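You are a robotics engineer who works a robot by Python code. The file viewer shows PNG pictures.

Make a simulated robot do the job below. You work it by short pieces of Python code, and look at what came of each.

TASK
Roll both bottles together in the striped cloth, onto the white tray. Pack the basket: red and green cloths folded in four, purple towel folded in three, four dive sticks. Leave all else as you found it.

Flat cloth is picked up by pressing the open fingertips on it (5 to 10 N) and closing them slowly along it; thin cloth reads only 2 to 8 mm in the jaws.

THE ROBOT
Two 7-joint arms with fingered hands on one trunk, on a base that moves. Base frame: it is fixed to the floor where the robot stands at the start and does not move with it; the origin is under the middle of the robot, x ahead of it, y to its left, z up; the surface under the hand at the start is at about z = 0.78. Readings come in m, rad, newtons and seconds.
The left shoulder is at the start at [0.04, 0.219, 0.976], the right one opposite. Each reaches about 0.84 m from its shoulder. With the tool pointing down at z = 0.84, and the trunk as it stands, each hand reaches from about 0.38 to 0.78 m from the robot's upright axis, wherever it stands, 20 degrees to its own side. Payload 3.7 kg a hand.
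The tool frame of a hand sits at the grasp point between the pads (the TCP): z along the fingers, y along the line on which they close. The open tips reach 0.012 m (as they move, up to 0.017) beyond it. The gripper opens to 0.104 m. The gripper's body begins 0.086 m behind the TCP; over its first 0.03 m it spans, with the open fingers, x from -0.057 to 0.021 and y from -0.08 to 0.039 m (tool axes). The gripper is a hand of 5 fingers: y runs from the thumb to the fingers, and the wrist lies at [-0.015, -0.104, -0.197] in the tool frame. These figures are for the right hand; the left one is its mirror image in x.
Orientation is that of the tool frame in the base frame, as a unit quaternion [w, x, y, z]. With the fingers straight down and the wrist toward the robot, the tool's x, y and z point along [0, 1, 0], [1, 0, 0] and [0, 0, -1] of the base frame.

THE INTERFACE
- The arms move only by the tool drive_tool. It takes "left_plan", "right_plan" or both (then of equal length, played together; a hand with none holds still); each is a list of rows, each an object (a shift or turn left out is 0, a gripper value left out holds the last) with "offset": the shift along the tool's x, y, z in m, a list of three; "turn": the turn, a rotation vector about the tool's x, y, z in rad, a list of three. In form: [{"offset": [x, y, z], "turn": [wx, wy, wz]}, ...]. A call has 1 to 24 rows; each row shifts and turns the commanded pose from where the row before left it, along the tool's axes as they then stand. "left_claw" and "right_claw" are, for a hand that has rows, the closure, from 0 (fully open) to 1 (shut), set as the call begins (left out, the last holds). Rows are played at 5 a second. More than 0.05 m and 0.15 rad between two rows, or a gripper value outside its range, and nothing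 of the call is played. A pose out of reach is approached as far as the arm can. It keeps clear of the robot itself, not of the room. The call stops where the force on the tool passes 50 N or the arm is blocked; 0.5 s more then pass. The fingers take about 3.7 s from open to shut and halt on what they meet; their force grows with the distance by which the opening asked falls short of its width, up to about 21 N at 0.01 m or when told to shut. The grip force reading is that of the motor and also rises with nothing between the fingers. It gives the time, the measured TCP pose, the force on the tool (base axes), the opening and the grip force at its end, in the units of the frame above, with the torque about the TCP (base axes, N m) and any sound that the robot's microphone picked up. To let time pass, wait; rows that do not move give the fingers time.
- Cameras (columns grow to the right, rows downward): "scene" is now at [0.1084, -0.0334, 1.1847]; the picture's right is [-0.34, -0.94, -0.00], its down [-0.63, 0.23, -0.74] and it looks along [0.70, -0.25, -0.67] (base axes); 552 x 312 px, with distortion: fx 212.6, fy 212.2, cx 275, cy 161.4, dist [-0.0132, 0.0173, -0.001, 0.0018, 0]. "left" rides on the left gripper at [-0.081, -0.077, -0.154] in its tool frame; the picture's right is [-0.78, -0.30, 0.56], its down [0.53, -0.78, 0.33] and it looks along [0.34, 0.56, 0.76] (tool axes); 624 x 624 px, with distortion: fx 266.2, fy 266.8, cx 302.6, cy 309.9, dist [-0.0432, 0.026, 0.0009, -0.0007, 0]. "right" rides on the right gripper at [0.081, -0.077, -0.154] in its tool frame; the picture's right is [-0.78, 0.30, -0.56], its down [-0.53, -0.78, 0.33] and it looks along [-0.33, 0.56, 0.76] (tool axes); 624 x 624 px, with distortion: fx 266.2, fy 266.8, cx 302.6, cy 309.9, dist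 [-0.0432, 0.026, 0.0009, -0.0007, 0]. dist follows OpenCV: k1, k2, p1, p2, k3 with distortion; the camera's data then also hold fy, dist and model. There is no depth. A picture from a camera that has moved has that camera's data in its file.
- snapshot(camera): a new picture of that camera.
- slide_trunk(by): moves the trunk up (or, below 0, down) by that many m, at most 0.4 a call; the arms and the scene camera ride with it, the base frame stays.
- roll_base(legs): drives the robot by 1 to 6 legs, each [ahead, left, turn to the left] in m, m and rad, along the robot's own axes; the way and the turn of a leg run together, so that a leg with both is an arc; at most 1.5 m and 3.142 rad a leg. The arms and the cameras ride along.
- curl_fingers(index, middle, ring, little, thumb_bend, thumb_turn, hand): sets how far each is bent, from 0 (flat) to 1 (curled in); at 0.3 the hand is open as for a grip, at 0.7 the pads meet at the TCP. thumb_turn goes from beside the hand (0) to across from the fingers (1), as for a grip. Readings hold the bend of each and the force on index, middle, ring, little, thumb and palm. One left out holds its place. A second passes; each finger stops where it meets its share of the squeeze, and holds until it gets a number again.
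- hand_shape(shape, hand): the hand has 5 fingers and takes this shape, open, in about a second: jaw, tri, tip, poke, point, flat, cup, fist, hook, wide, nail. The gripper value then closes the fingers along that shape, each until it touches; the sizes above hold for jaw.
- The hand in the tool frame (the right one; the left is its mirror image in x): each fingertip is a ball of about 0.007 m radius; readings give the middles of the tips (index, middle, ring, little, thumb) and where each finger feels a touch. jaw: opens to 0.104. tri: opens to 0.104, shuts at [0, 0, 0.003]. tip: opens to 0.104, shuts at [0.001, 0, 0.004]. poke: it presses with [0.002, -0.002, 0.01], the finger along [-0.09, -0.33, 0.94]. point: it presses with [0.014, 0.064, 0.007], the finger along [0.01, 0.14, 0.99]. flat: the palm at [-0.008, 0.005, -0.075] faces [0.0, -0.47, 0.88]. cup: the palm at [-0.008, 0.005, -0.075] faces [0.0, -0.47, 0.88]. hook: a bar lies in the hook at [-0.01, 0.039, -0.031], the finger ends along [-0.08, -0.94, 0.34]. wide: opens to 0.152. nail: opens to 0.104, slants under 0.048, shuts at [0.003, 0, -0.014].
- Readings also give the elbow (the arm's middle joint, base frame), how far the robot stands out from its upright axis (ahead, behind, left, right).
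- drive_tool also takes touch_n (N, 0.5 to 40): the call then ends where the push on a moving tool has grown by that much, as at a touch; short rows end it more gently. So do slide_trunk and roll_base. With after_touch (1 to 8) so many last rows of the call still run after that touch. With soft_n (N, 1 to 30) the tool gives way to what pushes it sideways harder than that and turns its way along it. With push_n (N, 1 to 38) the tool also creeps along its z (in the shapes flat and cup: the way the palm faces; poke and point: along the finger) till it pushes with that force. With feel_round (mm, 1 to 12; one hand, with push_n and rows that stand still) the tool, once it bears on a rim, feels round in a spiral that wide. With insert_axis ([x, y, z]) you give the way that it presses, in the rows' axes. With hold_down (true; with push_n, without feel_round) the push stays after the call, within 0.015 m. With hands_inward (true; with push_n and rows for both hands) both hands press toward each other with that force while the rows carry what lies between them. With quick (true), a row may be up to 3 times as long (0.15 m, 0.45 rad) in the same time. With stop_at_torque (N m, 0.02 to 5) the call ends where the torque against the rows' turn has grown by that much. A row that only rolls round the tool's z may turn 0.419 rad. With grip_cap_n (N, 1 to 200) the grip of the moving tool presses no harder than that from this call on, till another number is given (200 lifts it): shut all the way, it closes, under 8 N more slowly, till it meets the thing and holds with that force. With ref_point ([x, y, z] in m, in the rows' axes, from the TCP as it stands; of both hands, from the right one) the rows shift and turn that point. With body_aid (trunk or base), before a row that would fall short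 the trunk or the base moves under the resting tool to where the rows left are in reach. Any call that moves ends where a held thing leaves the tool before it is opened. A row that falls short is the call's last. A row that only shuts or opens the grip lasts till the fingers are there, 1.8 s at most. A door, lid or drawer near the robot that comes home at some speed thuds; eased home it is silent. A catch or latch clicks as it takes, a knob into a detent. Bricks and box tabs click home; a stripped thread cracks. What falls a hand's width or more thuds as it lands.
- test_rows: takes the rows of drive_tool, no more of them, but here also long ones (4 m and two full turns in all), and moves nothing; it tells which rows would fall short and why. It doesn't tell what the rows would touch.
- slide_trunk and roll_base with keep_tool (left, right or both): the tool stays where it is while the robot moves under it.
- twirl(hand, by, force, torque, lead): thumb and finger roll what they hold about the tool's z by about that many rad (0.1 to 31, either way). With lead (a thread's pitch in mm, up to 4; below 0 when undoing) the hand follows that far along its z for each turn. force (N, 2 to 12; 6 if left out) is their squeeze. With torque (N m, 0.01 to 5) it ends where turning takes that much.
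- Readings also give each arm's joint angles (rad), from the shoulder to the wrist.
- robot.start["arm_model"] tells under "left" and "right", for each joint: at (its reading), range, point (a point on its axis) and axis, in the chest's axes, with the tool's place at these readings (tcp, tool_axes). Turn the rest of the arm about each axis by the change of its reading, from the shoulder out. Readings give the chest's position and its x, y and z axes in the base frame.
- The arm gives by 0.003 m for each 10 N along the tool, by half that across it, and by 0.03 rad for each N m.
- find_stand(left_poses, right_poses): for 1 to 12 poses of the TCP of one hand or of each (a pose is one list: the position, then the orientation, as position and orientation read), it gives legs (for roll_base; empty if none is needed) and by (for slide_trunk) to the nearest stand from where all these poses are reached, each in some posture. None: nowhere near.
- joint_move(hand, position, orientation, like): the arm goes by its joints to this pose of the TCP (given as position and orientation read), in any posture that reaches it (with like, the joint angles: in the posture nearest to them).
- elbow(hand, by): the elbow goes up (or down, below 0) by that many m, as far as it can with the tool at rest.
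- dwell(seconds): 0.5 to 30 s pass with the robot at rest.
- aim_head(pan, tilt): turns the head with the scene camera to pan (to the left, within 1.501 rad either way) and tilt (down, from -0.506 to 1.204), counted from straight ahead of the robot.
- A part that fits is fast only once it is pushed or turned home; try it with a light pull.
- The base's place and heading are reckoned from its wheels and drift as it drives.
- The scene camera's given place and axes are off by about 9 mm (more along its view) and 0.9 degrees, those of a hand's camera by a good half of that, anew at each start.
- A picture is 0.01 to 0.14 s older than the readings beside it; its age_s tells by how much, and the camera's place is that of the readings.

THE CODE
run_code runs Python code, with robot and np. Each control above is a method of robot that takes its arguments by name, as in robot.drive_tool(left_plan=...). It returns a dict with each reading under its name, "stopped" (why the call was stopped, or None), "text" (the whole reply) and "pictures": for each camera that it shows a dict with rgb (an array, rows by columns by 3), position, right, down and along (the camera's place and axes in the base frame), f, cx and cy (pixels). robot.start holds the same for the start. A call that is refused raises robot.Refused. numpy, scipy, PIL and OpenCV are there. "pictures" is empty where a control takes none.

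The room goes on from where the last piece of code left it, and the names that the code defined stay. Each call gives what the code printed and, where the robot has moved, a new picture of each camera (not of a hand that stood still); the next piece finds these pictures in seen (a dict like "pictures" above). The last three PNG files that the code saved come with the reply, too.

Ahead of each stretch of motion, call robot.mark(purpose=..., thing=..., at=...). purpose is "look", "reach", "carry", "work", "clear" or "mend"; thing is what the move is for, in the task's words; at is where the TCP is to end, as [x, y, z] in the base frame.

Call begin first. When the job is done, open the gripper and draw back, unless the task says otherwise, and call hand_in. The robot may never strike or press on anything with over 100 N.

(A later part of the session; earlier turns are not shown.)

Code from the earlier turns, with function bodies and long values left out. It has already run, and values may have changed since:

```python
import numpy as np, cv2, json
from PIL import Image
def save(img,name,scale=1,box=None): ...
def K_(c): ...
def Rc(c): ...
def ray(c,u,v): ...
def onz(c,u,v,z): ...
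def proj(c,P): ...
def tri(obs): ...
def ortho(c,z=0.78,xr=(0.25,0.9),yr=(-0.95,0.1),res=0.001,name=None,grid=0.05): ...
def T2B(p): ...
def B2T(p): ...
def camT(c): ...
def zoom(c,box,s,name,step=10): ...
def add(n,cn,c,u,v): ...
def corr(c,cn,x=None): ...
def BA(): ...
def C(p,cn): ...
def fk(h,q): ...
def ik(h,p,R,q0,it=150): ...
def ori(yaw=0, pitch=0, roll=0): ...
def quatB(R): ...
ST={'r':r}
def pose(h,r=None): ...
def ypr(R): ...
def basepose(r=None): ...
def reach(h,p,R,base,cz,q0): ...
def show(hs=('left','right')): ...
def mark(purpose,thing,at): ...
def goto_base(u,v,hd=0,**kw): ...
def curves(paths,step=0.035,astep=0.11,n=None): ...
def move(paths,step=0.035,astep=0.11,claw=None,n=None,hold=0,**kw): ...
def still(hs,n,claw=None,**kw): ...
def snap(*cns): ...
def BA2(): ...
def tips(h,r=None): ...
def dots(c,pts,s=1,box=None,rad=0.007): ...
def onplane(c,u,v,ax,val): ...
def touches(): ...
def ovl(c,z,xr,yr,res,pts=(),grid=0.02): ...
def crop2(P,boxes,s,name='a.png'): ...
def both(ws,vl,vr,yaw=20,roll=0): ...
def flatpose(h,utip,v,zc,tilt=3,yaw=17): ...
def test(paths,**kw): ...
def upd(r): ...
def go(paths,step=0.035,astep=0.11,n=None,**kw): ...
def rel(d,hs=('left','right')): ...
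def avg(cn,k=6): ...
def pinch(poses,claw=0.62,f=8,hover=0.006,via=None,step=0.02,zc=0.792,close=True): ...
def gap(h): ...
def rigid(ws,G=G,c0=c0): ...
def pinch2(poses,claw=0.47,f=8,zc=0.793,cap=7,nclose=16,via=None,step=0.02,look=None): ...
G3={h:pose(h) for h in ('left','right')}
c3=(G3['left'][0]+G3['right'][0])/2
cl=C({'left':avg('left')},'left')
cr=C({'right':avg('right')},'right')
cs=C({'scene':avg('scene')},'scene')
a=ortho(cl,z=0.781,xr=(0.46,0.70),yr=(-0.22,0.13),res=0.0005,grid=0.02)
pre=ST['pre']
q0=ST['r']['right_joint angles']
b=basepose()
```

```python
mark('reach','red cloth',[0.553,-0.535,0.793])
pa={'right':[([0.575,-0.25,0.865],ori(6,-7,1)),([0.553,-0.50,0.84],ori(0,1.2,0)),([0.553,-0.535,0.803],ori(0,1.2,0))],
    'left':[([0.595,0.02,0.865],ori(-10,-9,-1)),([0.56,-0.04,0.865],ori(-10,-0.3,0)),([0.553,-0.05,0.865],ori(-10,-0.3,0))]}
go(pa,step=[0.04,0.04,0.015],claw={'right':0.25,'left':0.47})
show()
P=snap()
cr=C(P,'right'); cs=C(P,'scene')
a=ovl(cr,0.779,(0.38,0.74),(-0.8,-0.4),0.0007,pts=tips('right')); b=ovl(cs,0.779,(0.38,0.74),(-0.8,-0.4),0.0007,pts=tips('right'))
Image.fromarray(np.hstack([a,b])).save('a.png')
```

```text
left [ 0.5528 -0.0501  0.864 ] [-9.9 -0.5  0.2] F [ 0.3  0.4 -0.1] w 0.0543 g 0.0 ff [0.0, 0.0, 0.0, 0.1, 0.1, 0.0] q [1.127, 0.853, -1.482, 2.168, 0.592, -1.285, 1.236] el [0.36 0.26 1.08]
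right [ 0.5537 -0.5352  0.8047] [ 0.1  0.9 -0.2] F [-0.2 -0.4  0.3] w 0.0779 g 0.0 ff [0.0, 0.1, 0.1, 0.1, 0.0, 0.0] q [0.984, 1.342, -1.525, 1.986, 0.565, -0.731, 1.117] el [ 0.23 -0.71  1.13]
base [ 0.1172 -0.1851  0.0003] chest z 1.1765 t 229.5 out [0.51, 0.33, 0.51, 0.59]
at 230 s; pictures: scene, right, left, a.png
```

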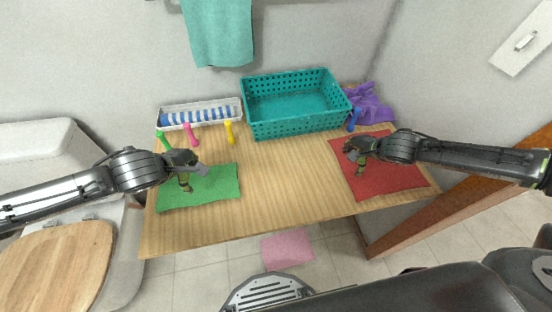

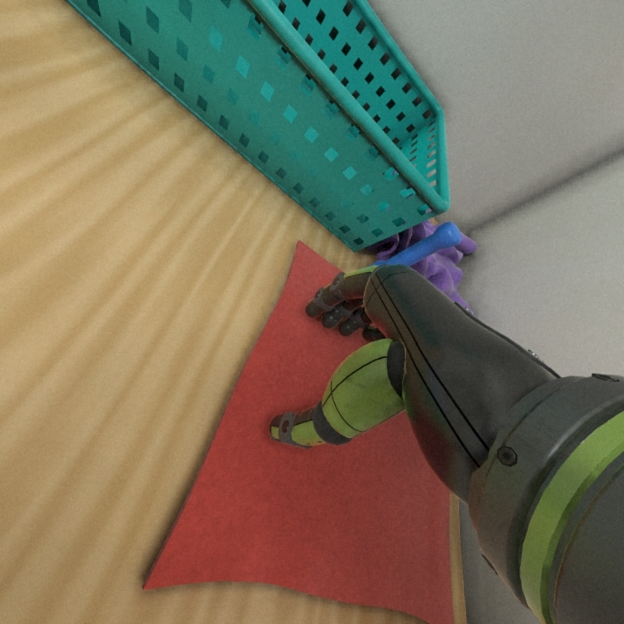

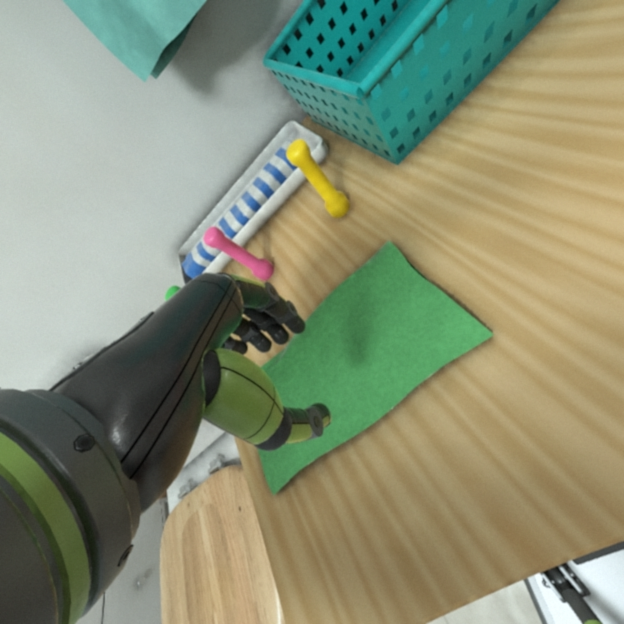

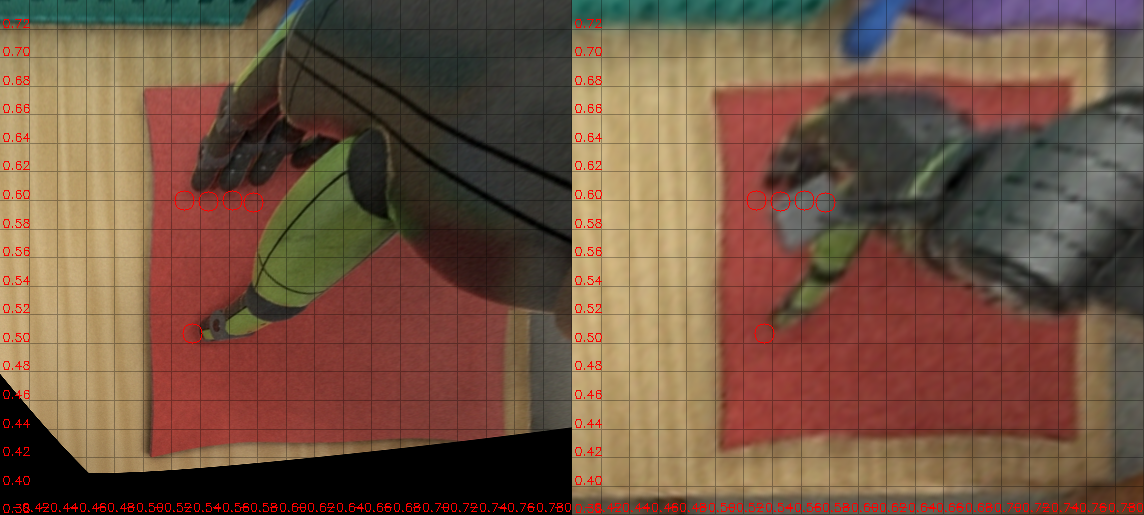

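```python
SC1=C({'scene':avg('scene',10)},'scene')
go({'right':[[0.553,-0.535,0.797]]},n=1,hold=4,push_n=4)
show(['right'])
mark('work','red cloth',[0.553,-0.25,0.793])
p,R=pose('right')
go({'right':[[0.553,-0.25,p[2]]]},step=0.025,push_n=4)
show(['right'])
P=snap()
cr=C(P,'right'); cs=C(P,'scene'); cl=C(P,'left')
a=ovl(cr,0.779,(0.38,0.74),(-0.52,-0.12),0.0007,pts=tips('right')); b=ovl(cs,0.779,(0.38,0.74),(-0.52,-0.12),0.0007,pts=tips('right'))
Image.fromarray(np.hstack([a,b])).save('a.png')
zoom(SC1,(320,60,420,150),10,'b.png')
```

```text
right [ 0.5539 -0.5357  0.7948] [ 0.1  0.8 -0.1] F [-0.6 -0.2  5.1] w 0.0777 g 0.1 ff [0.1, 0.0, 0.0, 0.0, 0.0, 0.0] q [0.963, 1.326, -1.529, 1.963, 0.539, -0.717, 1.134] el [ 0.24 -0.71  1.12]
base [ 0.1172 -0.1851  0.0003] chest z 1.1765 t 230.7 out [0.51, 0.34, 0.51, 0.59]
right [ 0.552  -0.2491  0.7955] [ 0.1  0.9 -0.2] F [ 0.3 -1.6  4.1] w 0.0737 g 2.6 ff [0.1, 0.0, 0.1, 0.0, 0.0, 0.0] q [0.894, 0.538, -1.45, 1.979, 0.29, -1.477, 1.431] el [ 0.38 -0.55  1.  ]
base [ 0.1172 -0.1851  0.0003] chest z 1.1762 t 233.8 out [0.51, 0.33, 0.51, 0.43]
at 234 s; pictures: scene, right, a.png, b.png
```

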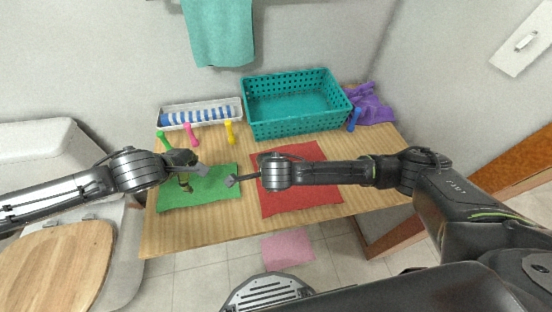

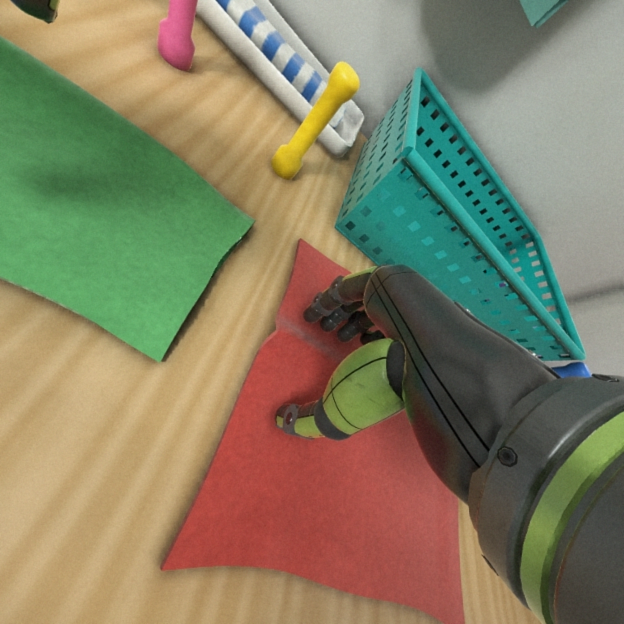

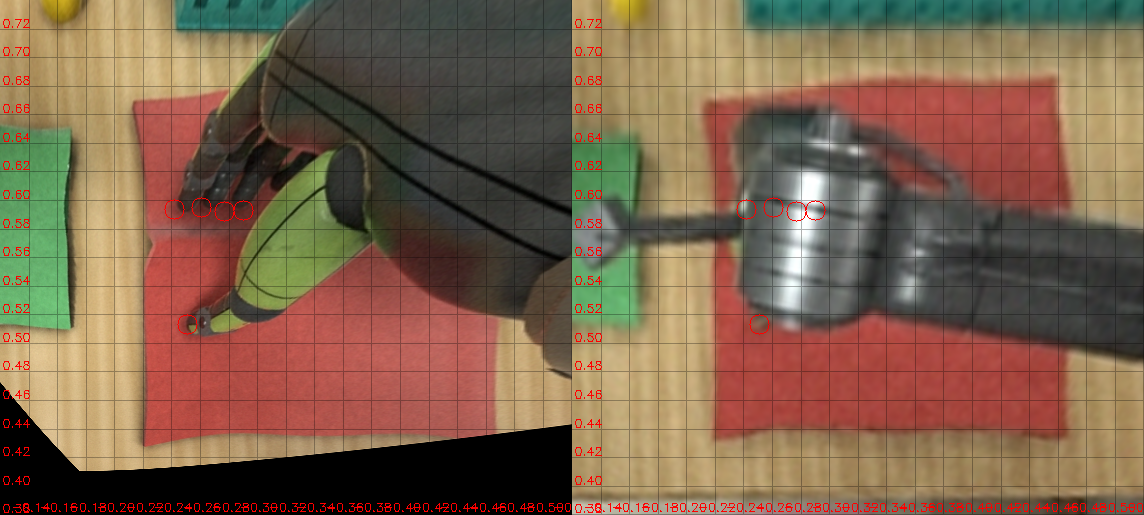

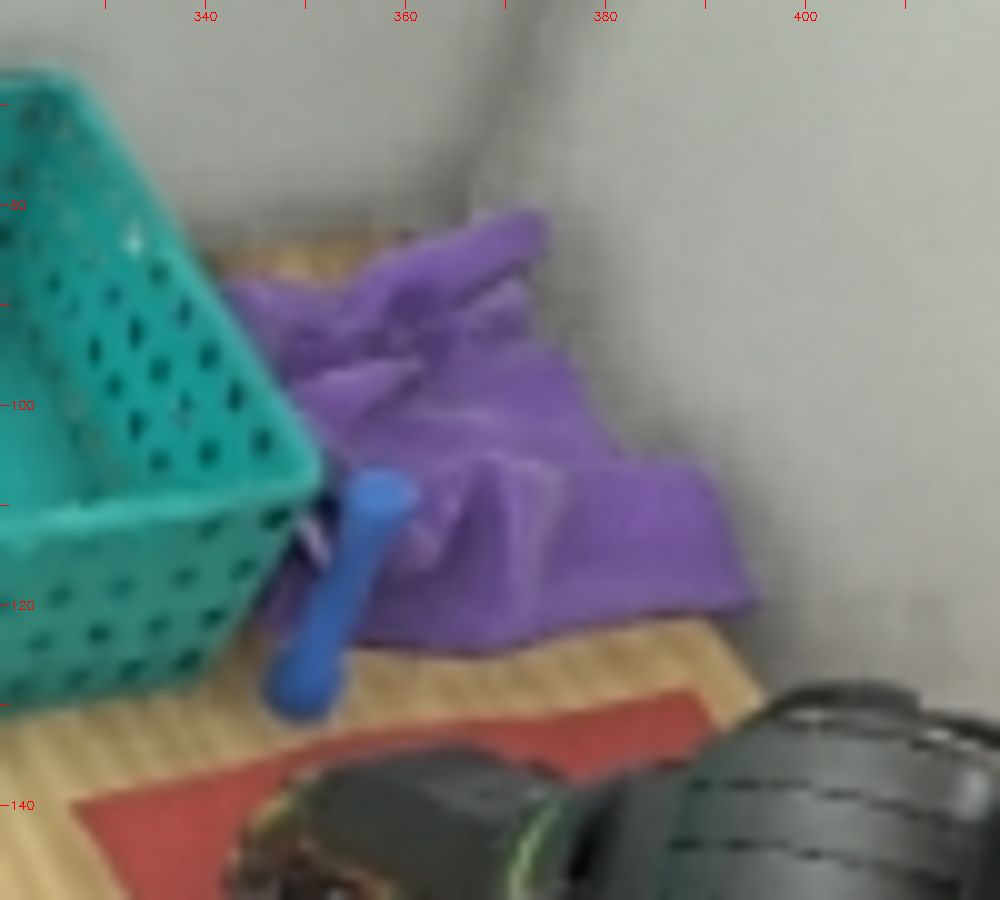

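```python
mark('reach','red cloth',[0.552,-0.435,0.793])
RL=ori(-10,-0.3,0); RR=ori(10,1.2,0)
p,R=pose('right')
go({'right':[p+[0,0,0.018]]},n=2)
pa={'right':[([0.553,-0.33,0.835],ori(5,1.2,0)),([0.553,-0.433,0.822],RR),([0.553,-0.435,0.808],RR)],
    'left':[([0.551,-0.135,0.85],RL),([0.549,-0.247,0.824],RL),([0.549,-0.25,0.808],RL)]}
go(pa,step=[0.035,0.035,0.012],claw=0.47)
show()
P={cn:avg(cn,3) for cn in ('scene','left','right')}
cr=C(P,'right'); cs=C(P,'scene'); cl=C(P,'left')
tp=np.vstack([tips('left'),tips('right')])
Image.fromarray(np.hstack([ovl(c,0.779,(0.38,0.74),(-0.52,-0.16),0.0007,pts=tp) for c in (cl,cr,cs)])).save('a.png')
```

```text
left [ 0.5493 -0.2517  0.8087] [-10.   -0.    0.2] F [-0.4  0.3  0.1] w 0.0543 g 0.0 ff [0.0, 0.1, 0.0, 0.1, 0.1, 0.0] q [1.038, 0.194, -1.567, 1.759, 0.4, -1.463, 1.426] el [0.43 0.07 1.02]
right [ 0.5533 -0.4365  0.8082] [9.9 0.9 0.2] F [-0.2 -0.   0. ] w 0.0546 g 0.0 ff [0.1, 0.0, 0.0, 0.0, 0.0, 0.1] q [0.888, 1.159, -1.393, 2.077, 0.524, -0.894, 1.056] el [ 0.27 -0.69  1.09]
base [ 0.1172 -0.1851  0.0003] chest z 1.1765 t 237.1 out [0.51, 0.33, 0.31, 0.57]
at 237 s; pictures: scene, right, left, a.png
```

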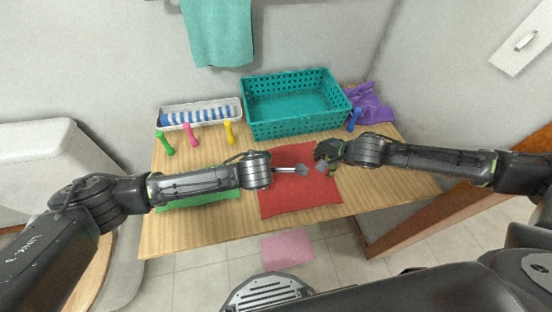

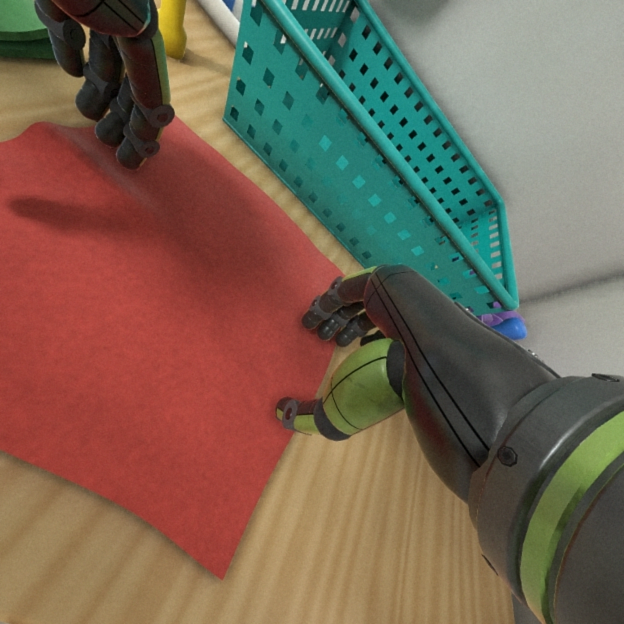

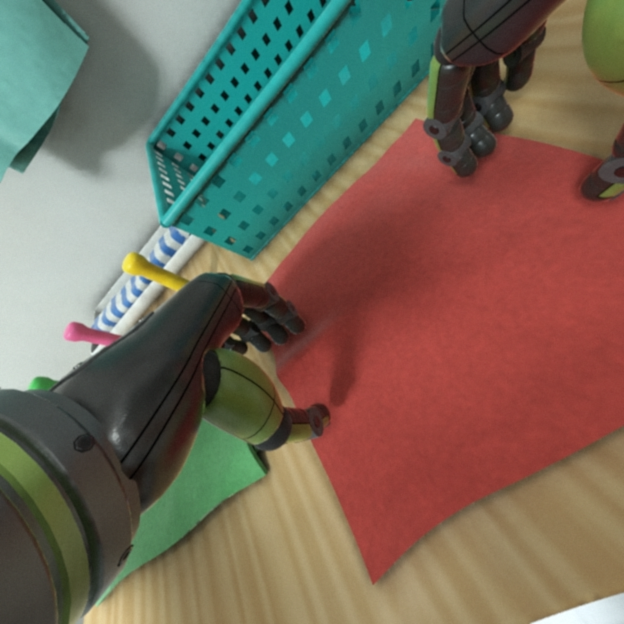

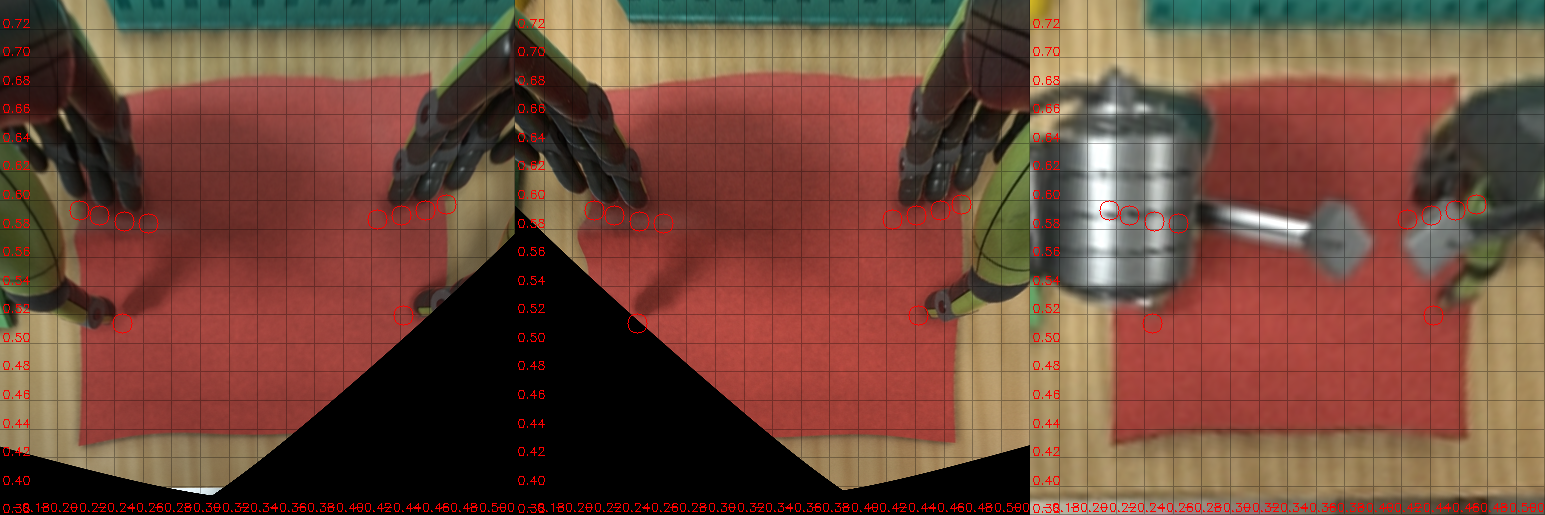

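```python
def pinch3(poses,f=8,zc=0.793,cap=7,nclose=16):
    hs=list(poses)
    go({h:[([u,v,zc+0.004],R)] for h,(u,v,R) in poses.items()},n=2)
    go({h:[[u,v,zc+0.002]] for h,(u,v,R) in poses.items()},n=1,hold=5,push_n=f)
    if min(ST['r'][h+'_wrist_force'][2] for h in hs)<0.6*f: still(hs,3,push_n=f)
    for h in hs: print(h,'pressed',pose(h)[0],B2T(ST['r'][h+'_wrist_force']).round(1),ST['r'][h+'_width'])
    still(hs,nclose,claw=1,push_n=f,grip_cap_n=cap)
    for h in hs: print(h,'closed',pose(h)[0],B2T(ST['r'][h+'_wrist_force']).round(1),'w',ST['r'][h+'_width'],'g',ST['r'][h+'_grip_force'],'gap',gap(h))
mark('work','red cloth',[0.552,-0.435,0.793])
pinch3({'left':(0.551,-0.251,RL),'right':(0.554,-0.436,RR)})
P=snap()
crop2(P,[('left',(150,100,624,574)),('right',(0,100,474,574))],1,'c.png')
```

```text
left pressed [ 0.5513 -0.251   0.7936] [-1.4  1.5  8.6] 0.0557
right pressed [ 0.5546 -0.4359  0.7953] [0.2 0.1 8.5] 0.055
left closed [ 0.5512 -0.2527  0.7939] [ 1.1 -2.4  7.8] w 0.0002 g 6.6 gap 0.0199
right closed [ 0.5539 -0.4344  0.7957] [-2.   1.6  7.9] w 0.0011 g 6.9 gap 0.0192
at 246 s; pictures: scene, right, left, c.png
```

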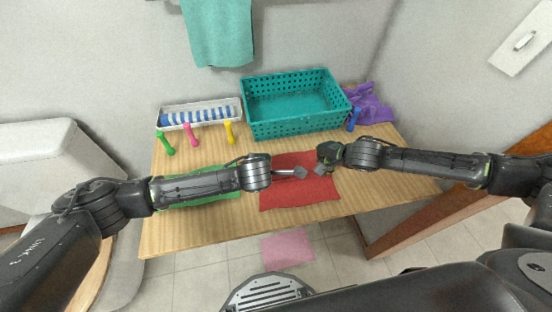

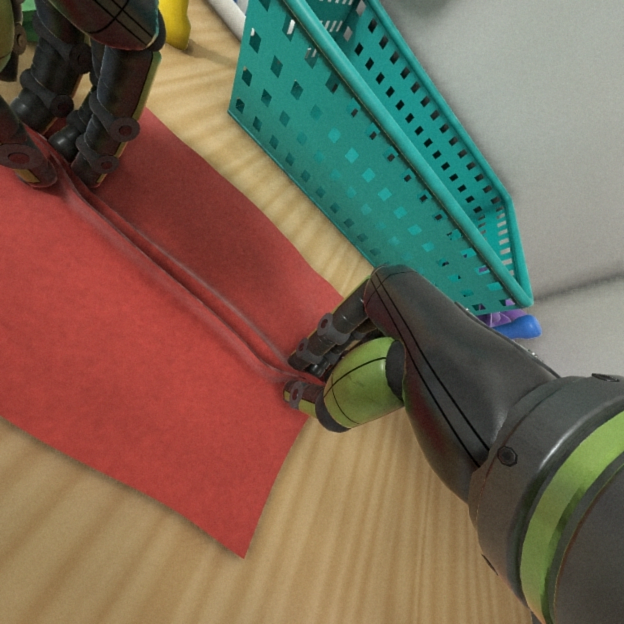

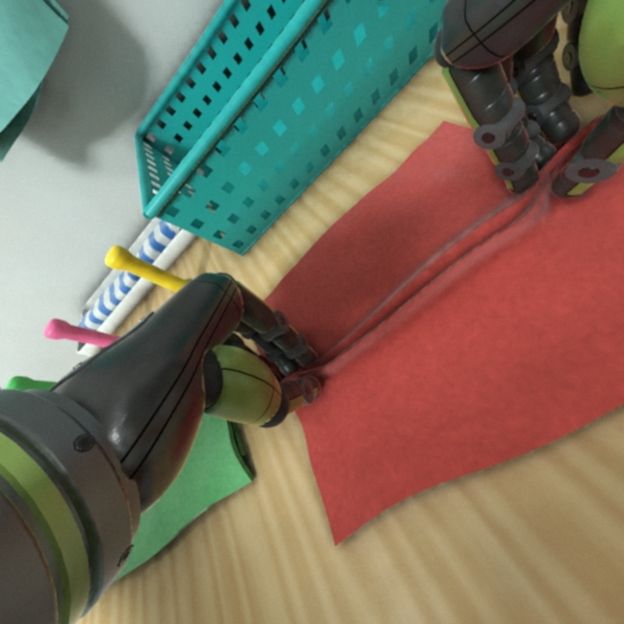

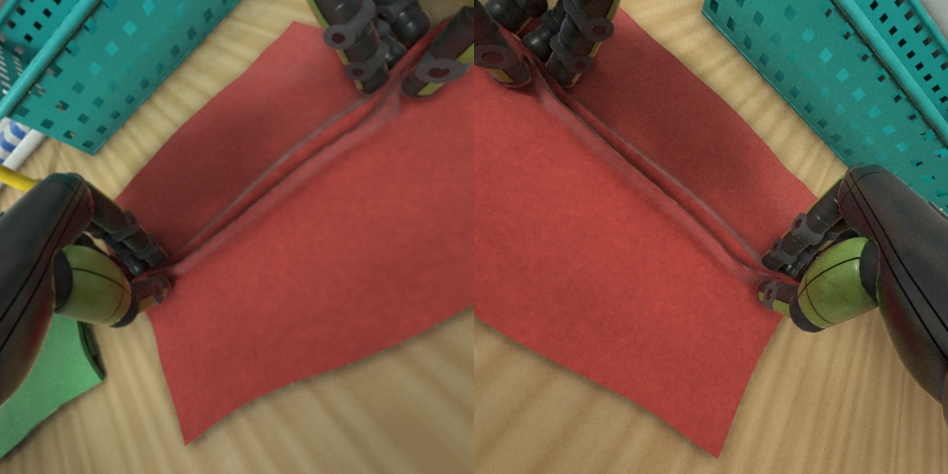

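```python
mark('work','red cloth, first fold',[0.475,-0.434,0.90])
go({'left':[[0.549,-0.252,0.83],([0.53,-0.252,0.875],ori(-10,0,0)),[0.495,-0.252,0.903],[0.472,-0.252,0.90]],
    'right':[[0.551,-0.434,0.83],([0.53,-0.434,0.875],ori(10,0,0)),[0.495,-0.434,0.903],[0.472,-0.434,0.90]]},step=[0.012,0.018,0.018,0.015],grip_cap_n=11)
show(); print(gap('left'),gap('right'))
P=snap()
crop2(P,[('left',(200,60,624,624)),('right',(0,60,424,624))],2)
```

```text
left [ 0.4721 -0.2515  0.8947] [-9.9 -0.2  0.1] F [ 0.3 -2.3  0. ] w 0.0 g 10.5 ff [0.2, 0.0, 0.0, 0.0, 0.0, 0.0] q [1.093, 0.152, -1.482, 2.094, 0.494, -1.836, 1.525] el [0.44 0.06 1.03]
right [ 0.4721 -0.4348  0.8962] [10.   0.2 -0.4] F [0.1 1.7 0. ] w 0.0 g 11.0 ff [0.0, 0.0, 0.0, 0.1, 0.1, 0.0] q [0.946, 1.395, -1.297, 2.484, 0.654, -1.096, 1.096] el [ 0.22 -0.71  1.14]
base [ 0.1172 -0.1851  0.0003] chest z 1.1759 t 248.3 out [0.41, 0.34, 0.31, 0.6]
0.0177 0.0187
at 248 s; pictures: scene, right, left, a.png
```

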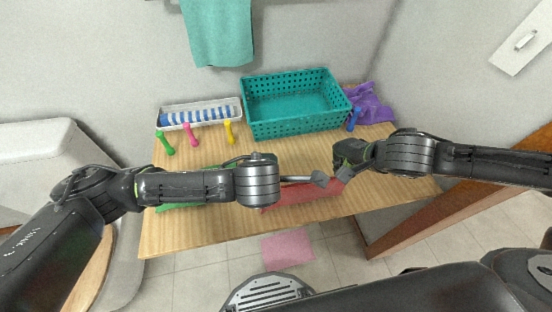

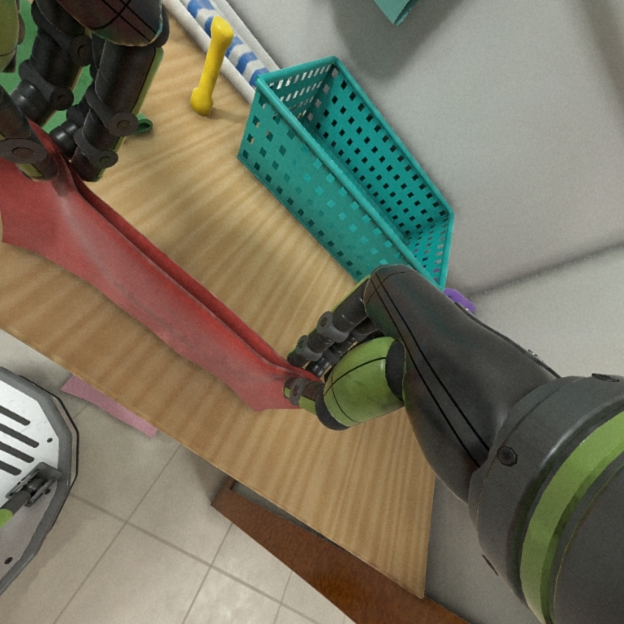

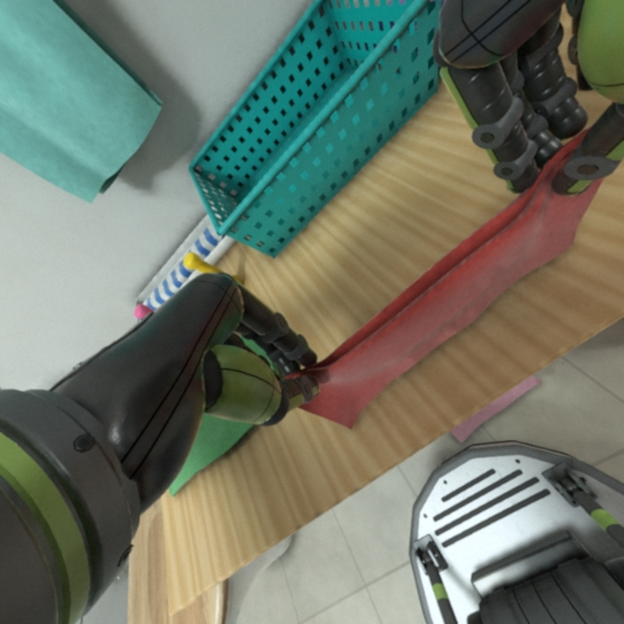

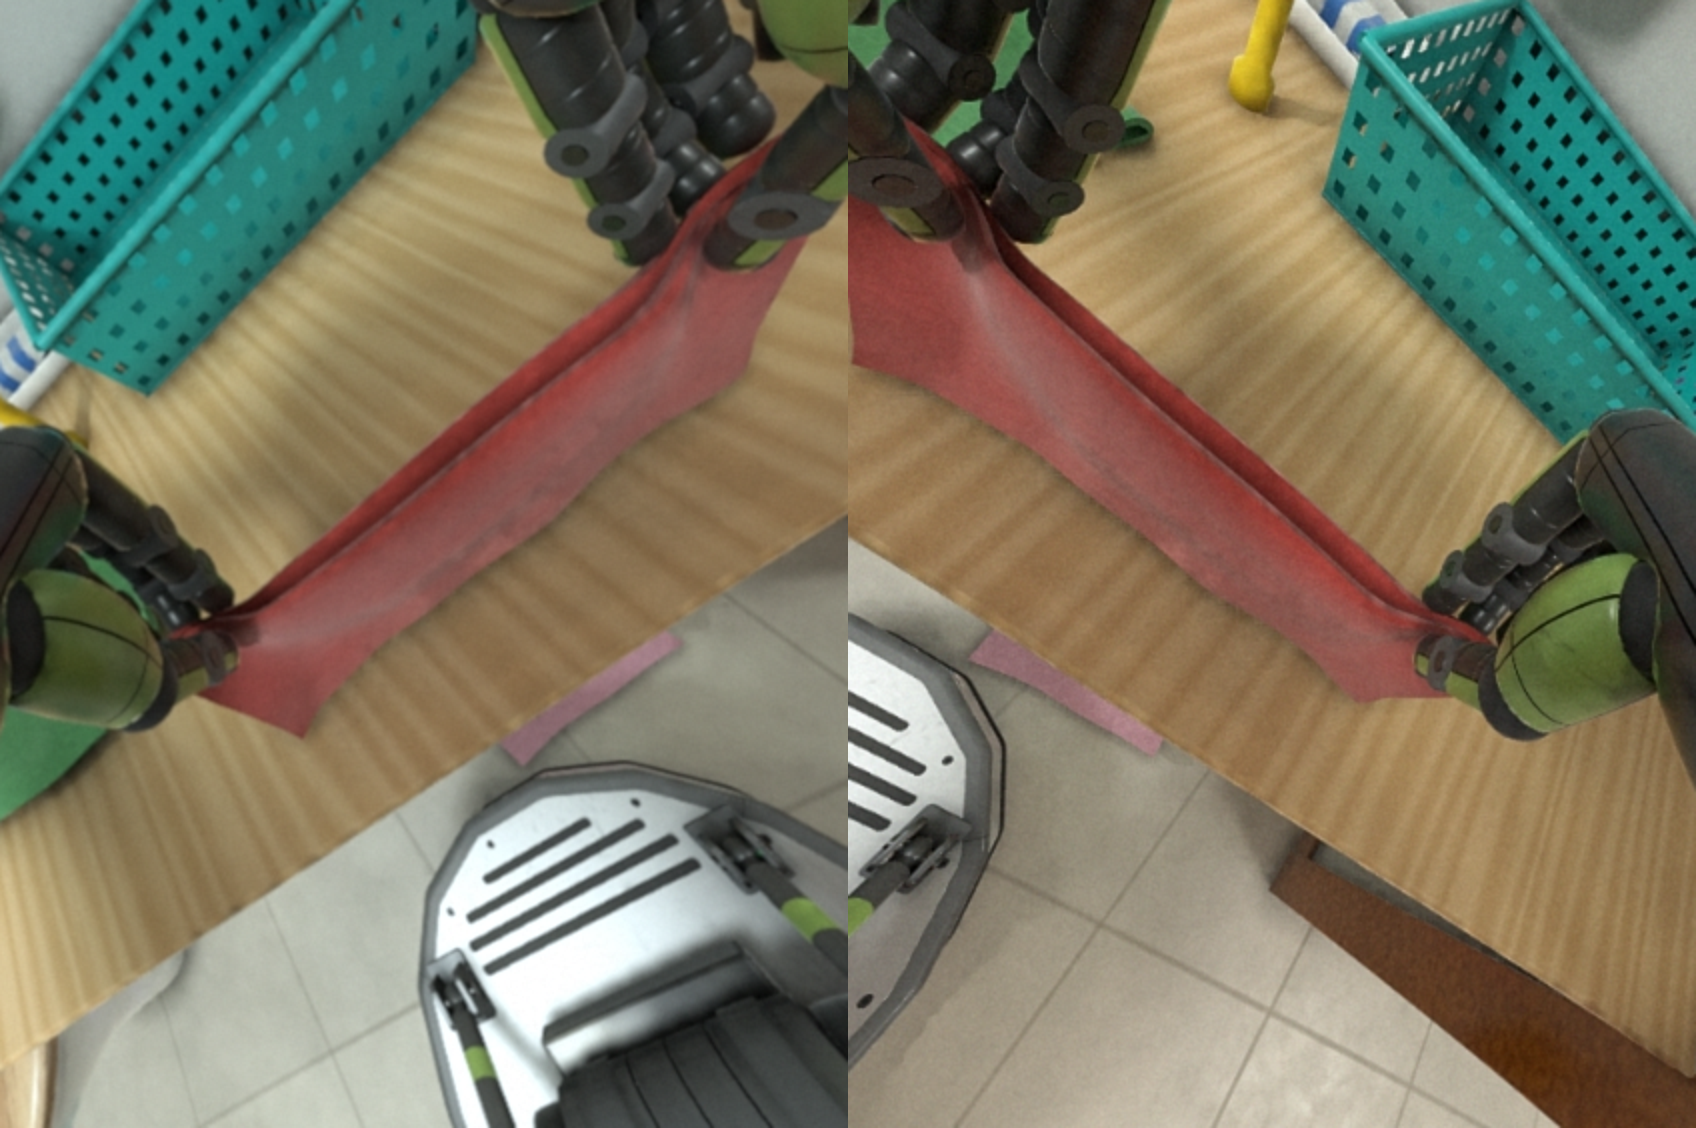

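```python
mark('work','red cloth, first fold',[0.598,-0.434,0.803])
G4={h:pose(h) for h in ('left','right')}; c4=(G4['left'][0]+G4['right'][0])/2; vv=c4[1]
ws=[([0.495,vv,0.877],0,-5),([0.542,vv,0.85],0,-12),([0.58,vv,0.822],0,-20),([0.598,vv,0.803],0,-24)]
go(rigid(ws,G4,c4),step=[0.012,0.012,0.012,0.01])
show()
P1=snap('left','right')
crop2(P1,[('left',(150,100,624,574)),('right',(0,100,474,574))],1,'c.png')
tp=np.vstack([tips('left'),tips('right')])
Image.fromarray(np.hstack([ovl(C(P1,h),0.781,(0.44,0.72),(-0.52,-0.16),0.0005,tp) for h in ('left','right')])).save('b.png')
```

```text
left [ 0.5978 -0.251   0.8026] [-10.8 -23.8  -4. ] F [ 0.2 -2.5  0.2] w 0.0 g 10.8 ff [0.0, 0.0, 0.0, 0.1, 0.0, 0.0] q [1.084, 0.072, -1.34, 1.244, 0.899, -1.395, 0.972] el [0.44 0.04 1.03]
right [ 0.598  -0.4344  0.8029] [ 10.8 -23.3   4.2] F [-0.6  1.9  0.4] w 0.0 g 11.2 ff [0.0, 0.0, 0.1, 0.0, 0.0, 0.0] q [1.08, 0.878, -1.353, 1.587, 1.187, -1.175, 0.567] el [ 0.35 -0.64  1.08]
base [ 0.1172 -0.1851  0.0003] chest z 1.1766 t 251.8 out [0.56, 0.33, 0.29, 0.52]
at 252 s; pictures: scene, right, left, c.png, b.png
```

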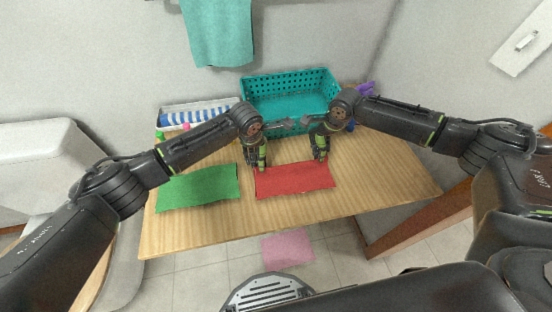

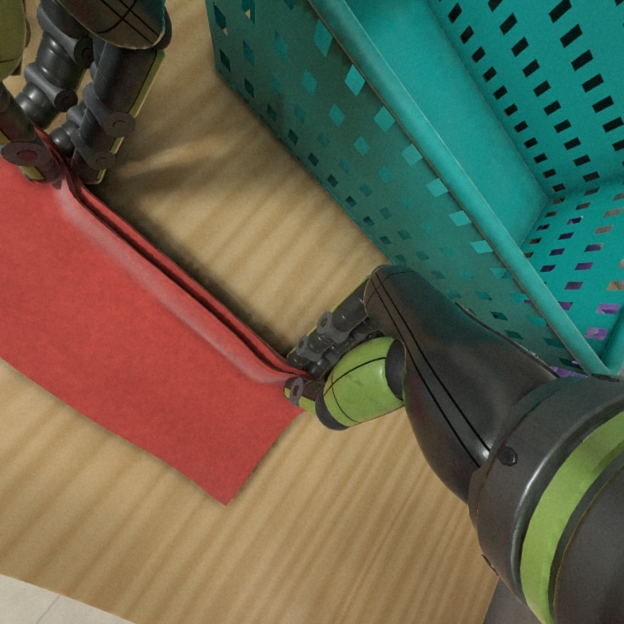

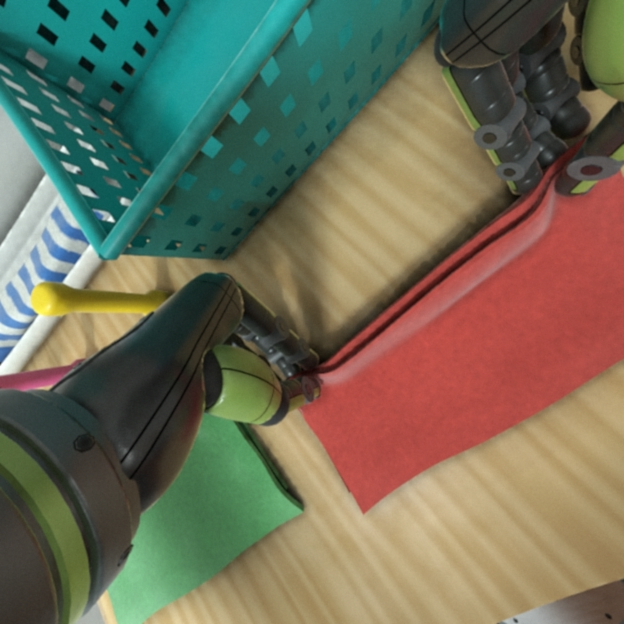

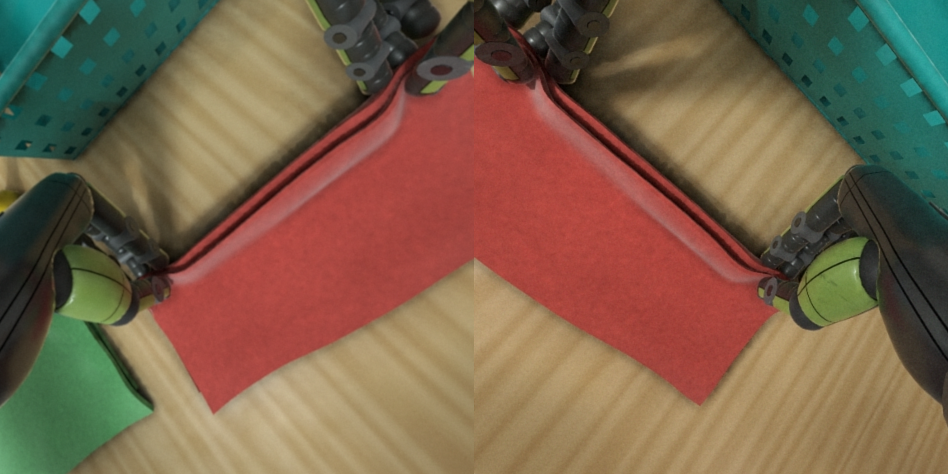

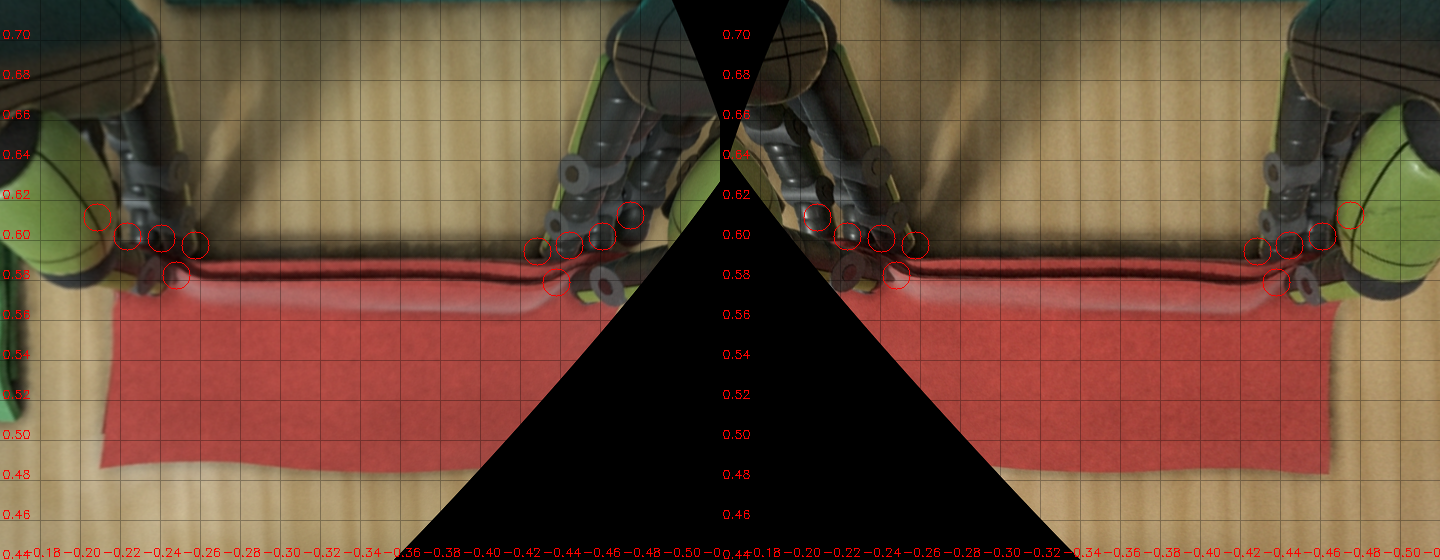

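```python
mark('clear','red cloth',[0.595,-0.434,0.855])
still(['left','right'],5,claw=0.68,grip_cap_n=200)
pa={h:[pose(h)[0]+np.array([0.002,0,0.02]),(pose(h)[0]+np.array([-0.003,0,0.05]),ori(-10 if h=='left' else 14,-14,-2 if h=='left' else 2))] for h in ('left','right')}
go(pa,step=[0.008,0.015])
show()
P={cn:avg(cn,3) for cn in ('scene','left','right')}
Image.fromarray(np.hstack([ovl(C(P,h),0.781,(0.44,0.68),(-0.52,-0.16),0.0005) for h in ('left','right')])).save('b.png')
am=robot.start['arm_model']['right']; print(am['range']); pts=np.array(am['point']); print(np.linalg.norm(np.diff(pts,axis=0),axis=1))
```

```text
left [ 0.5955 -0.2506  0.8526] [-10.1 -14.2  -2.1] F [0.1 0.2 0. ] w 0.0339 g 0.1 ff [0.0, 0.0, 0.1, 0.0, 0.0, 0.0] q [1.141, 0.14, -1.361, 1.497, 0.787, -1.464, 1.131] el [0.45 0.06 1.05]
right [ 0.5956 -0.4346  0.8534] [ 14.1 -14.1   1.9] F [-0.7 -0.1  0. ] w 0.0352 g 0.1 ff [0.0, 0.0, 0.0, 0.1, 0.0, 0.0] q [1.108, 0.995, -1.309, 1.808, 1.1, -1.148, 0.609] el [ 0.33 -0.66  1.1 ]
base [ 0.1172 -0.1851  0.0003] chest z 1.1766 t 255.2 out [0.55, 0.33, 0.31, 0.55]
[[-1.15192, 2.96706], [-0.40143, 2.56563], [-2.56563, 2.56563], [0.03491, 2.51327], [-2.86234, 2.86234], [-2.00713, 2.00713], [-3.00197, 3.00197]]
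[0.0685 0.0952 0.223  0.0958 0.1991 0.055 ]
at 255 s; pictures: scene, right, left, b.png
```

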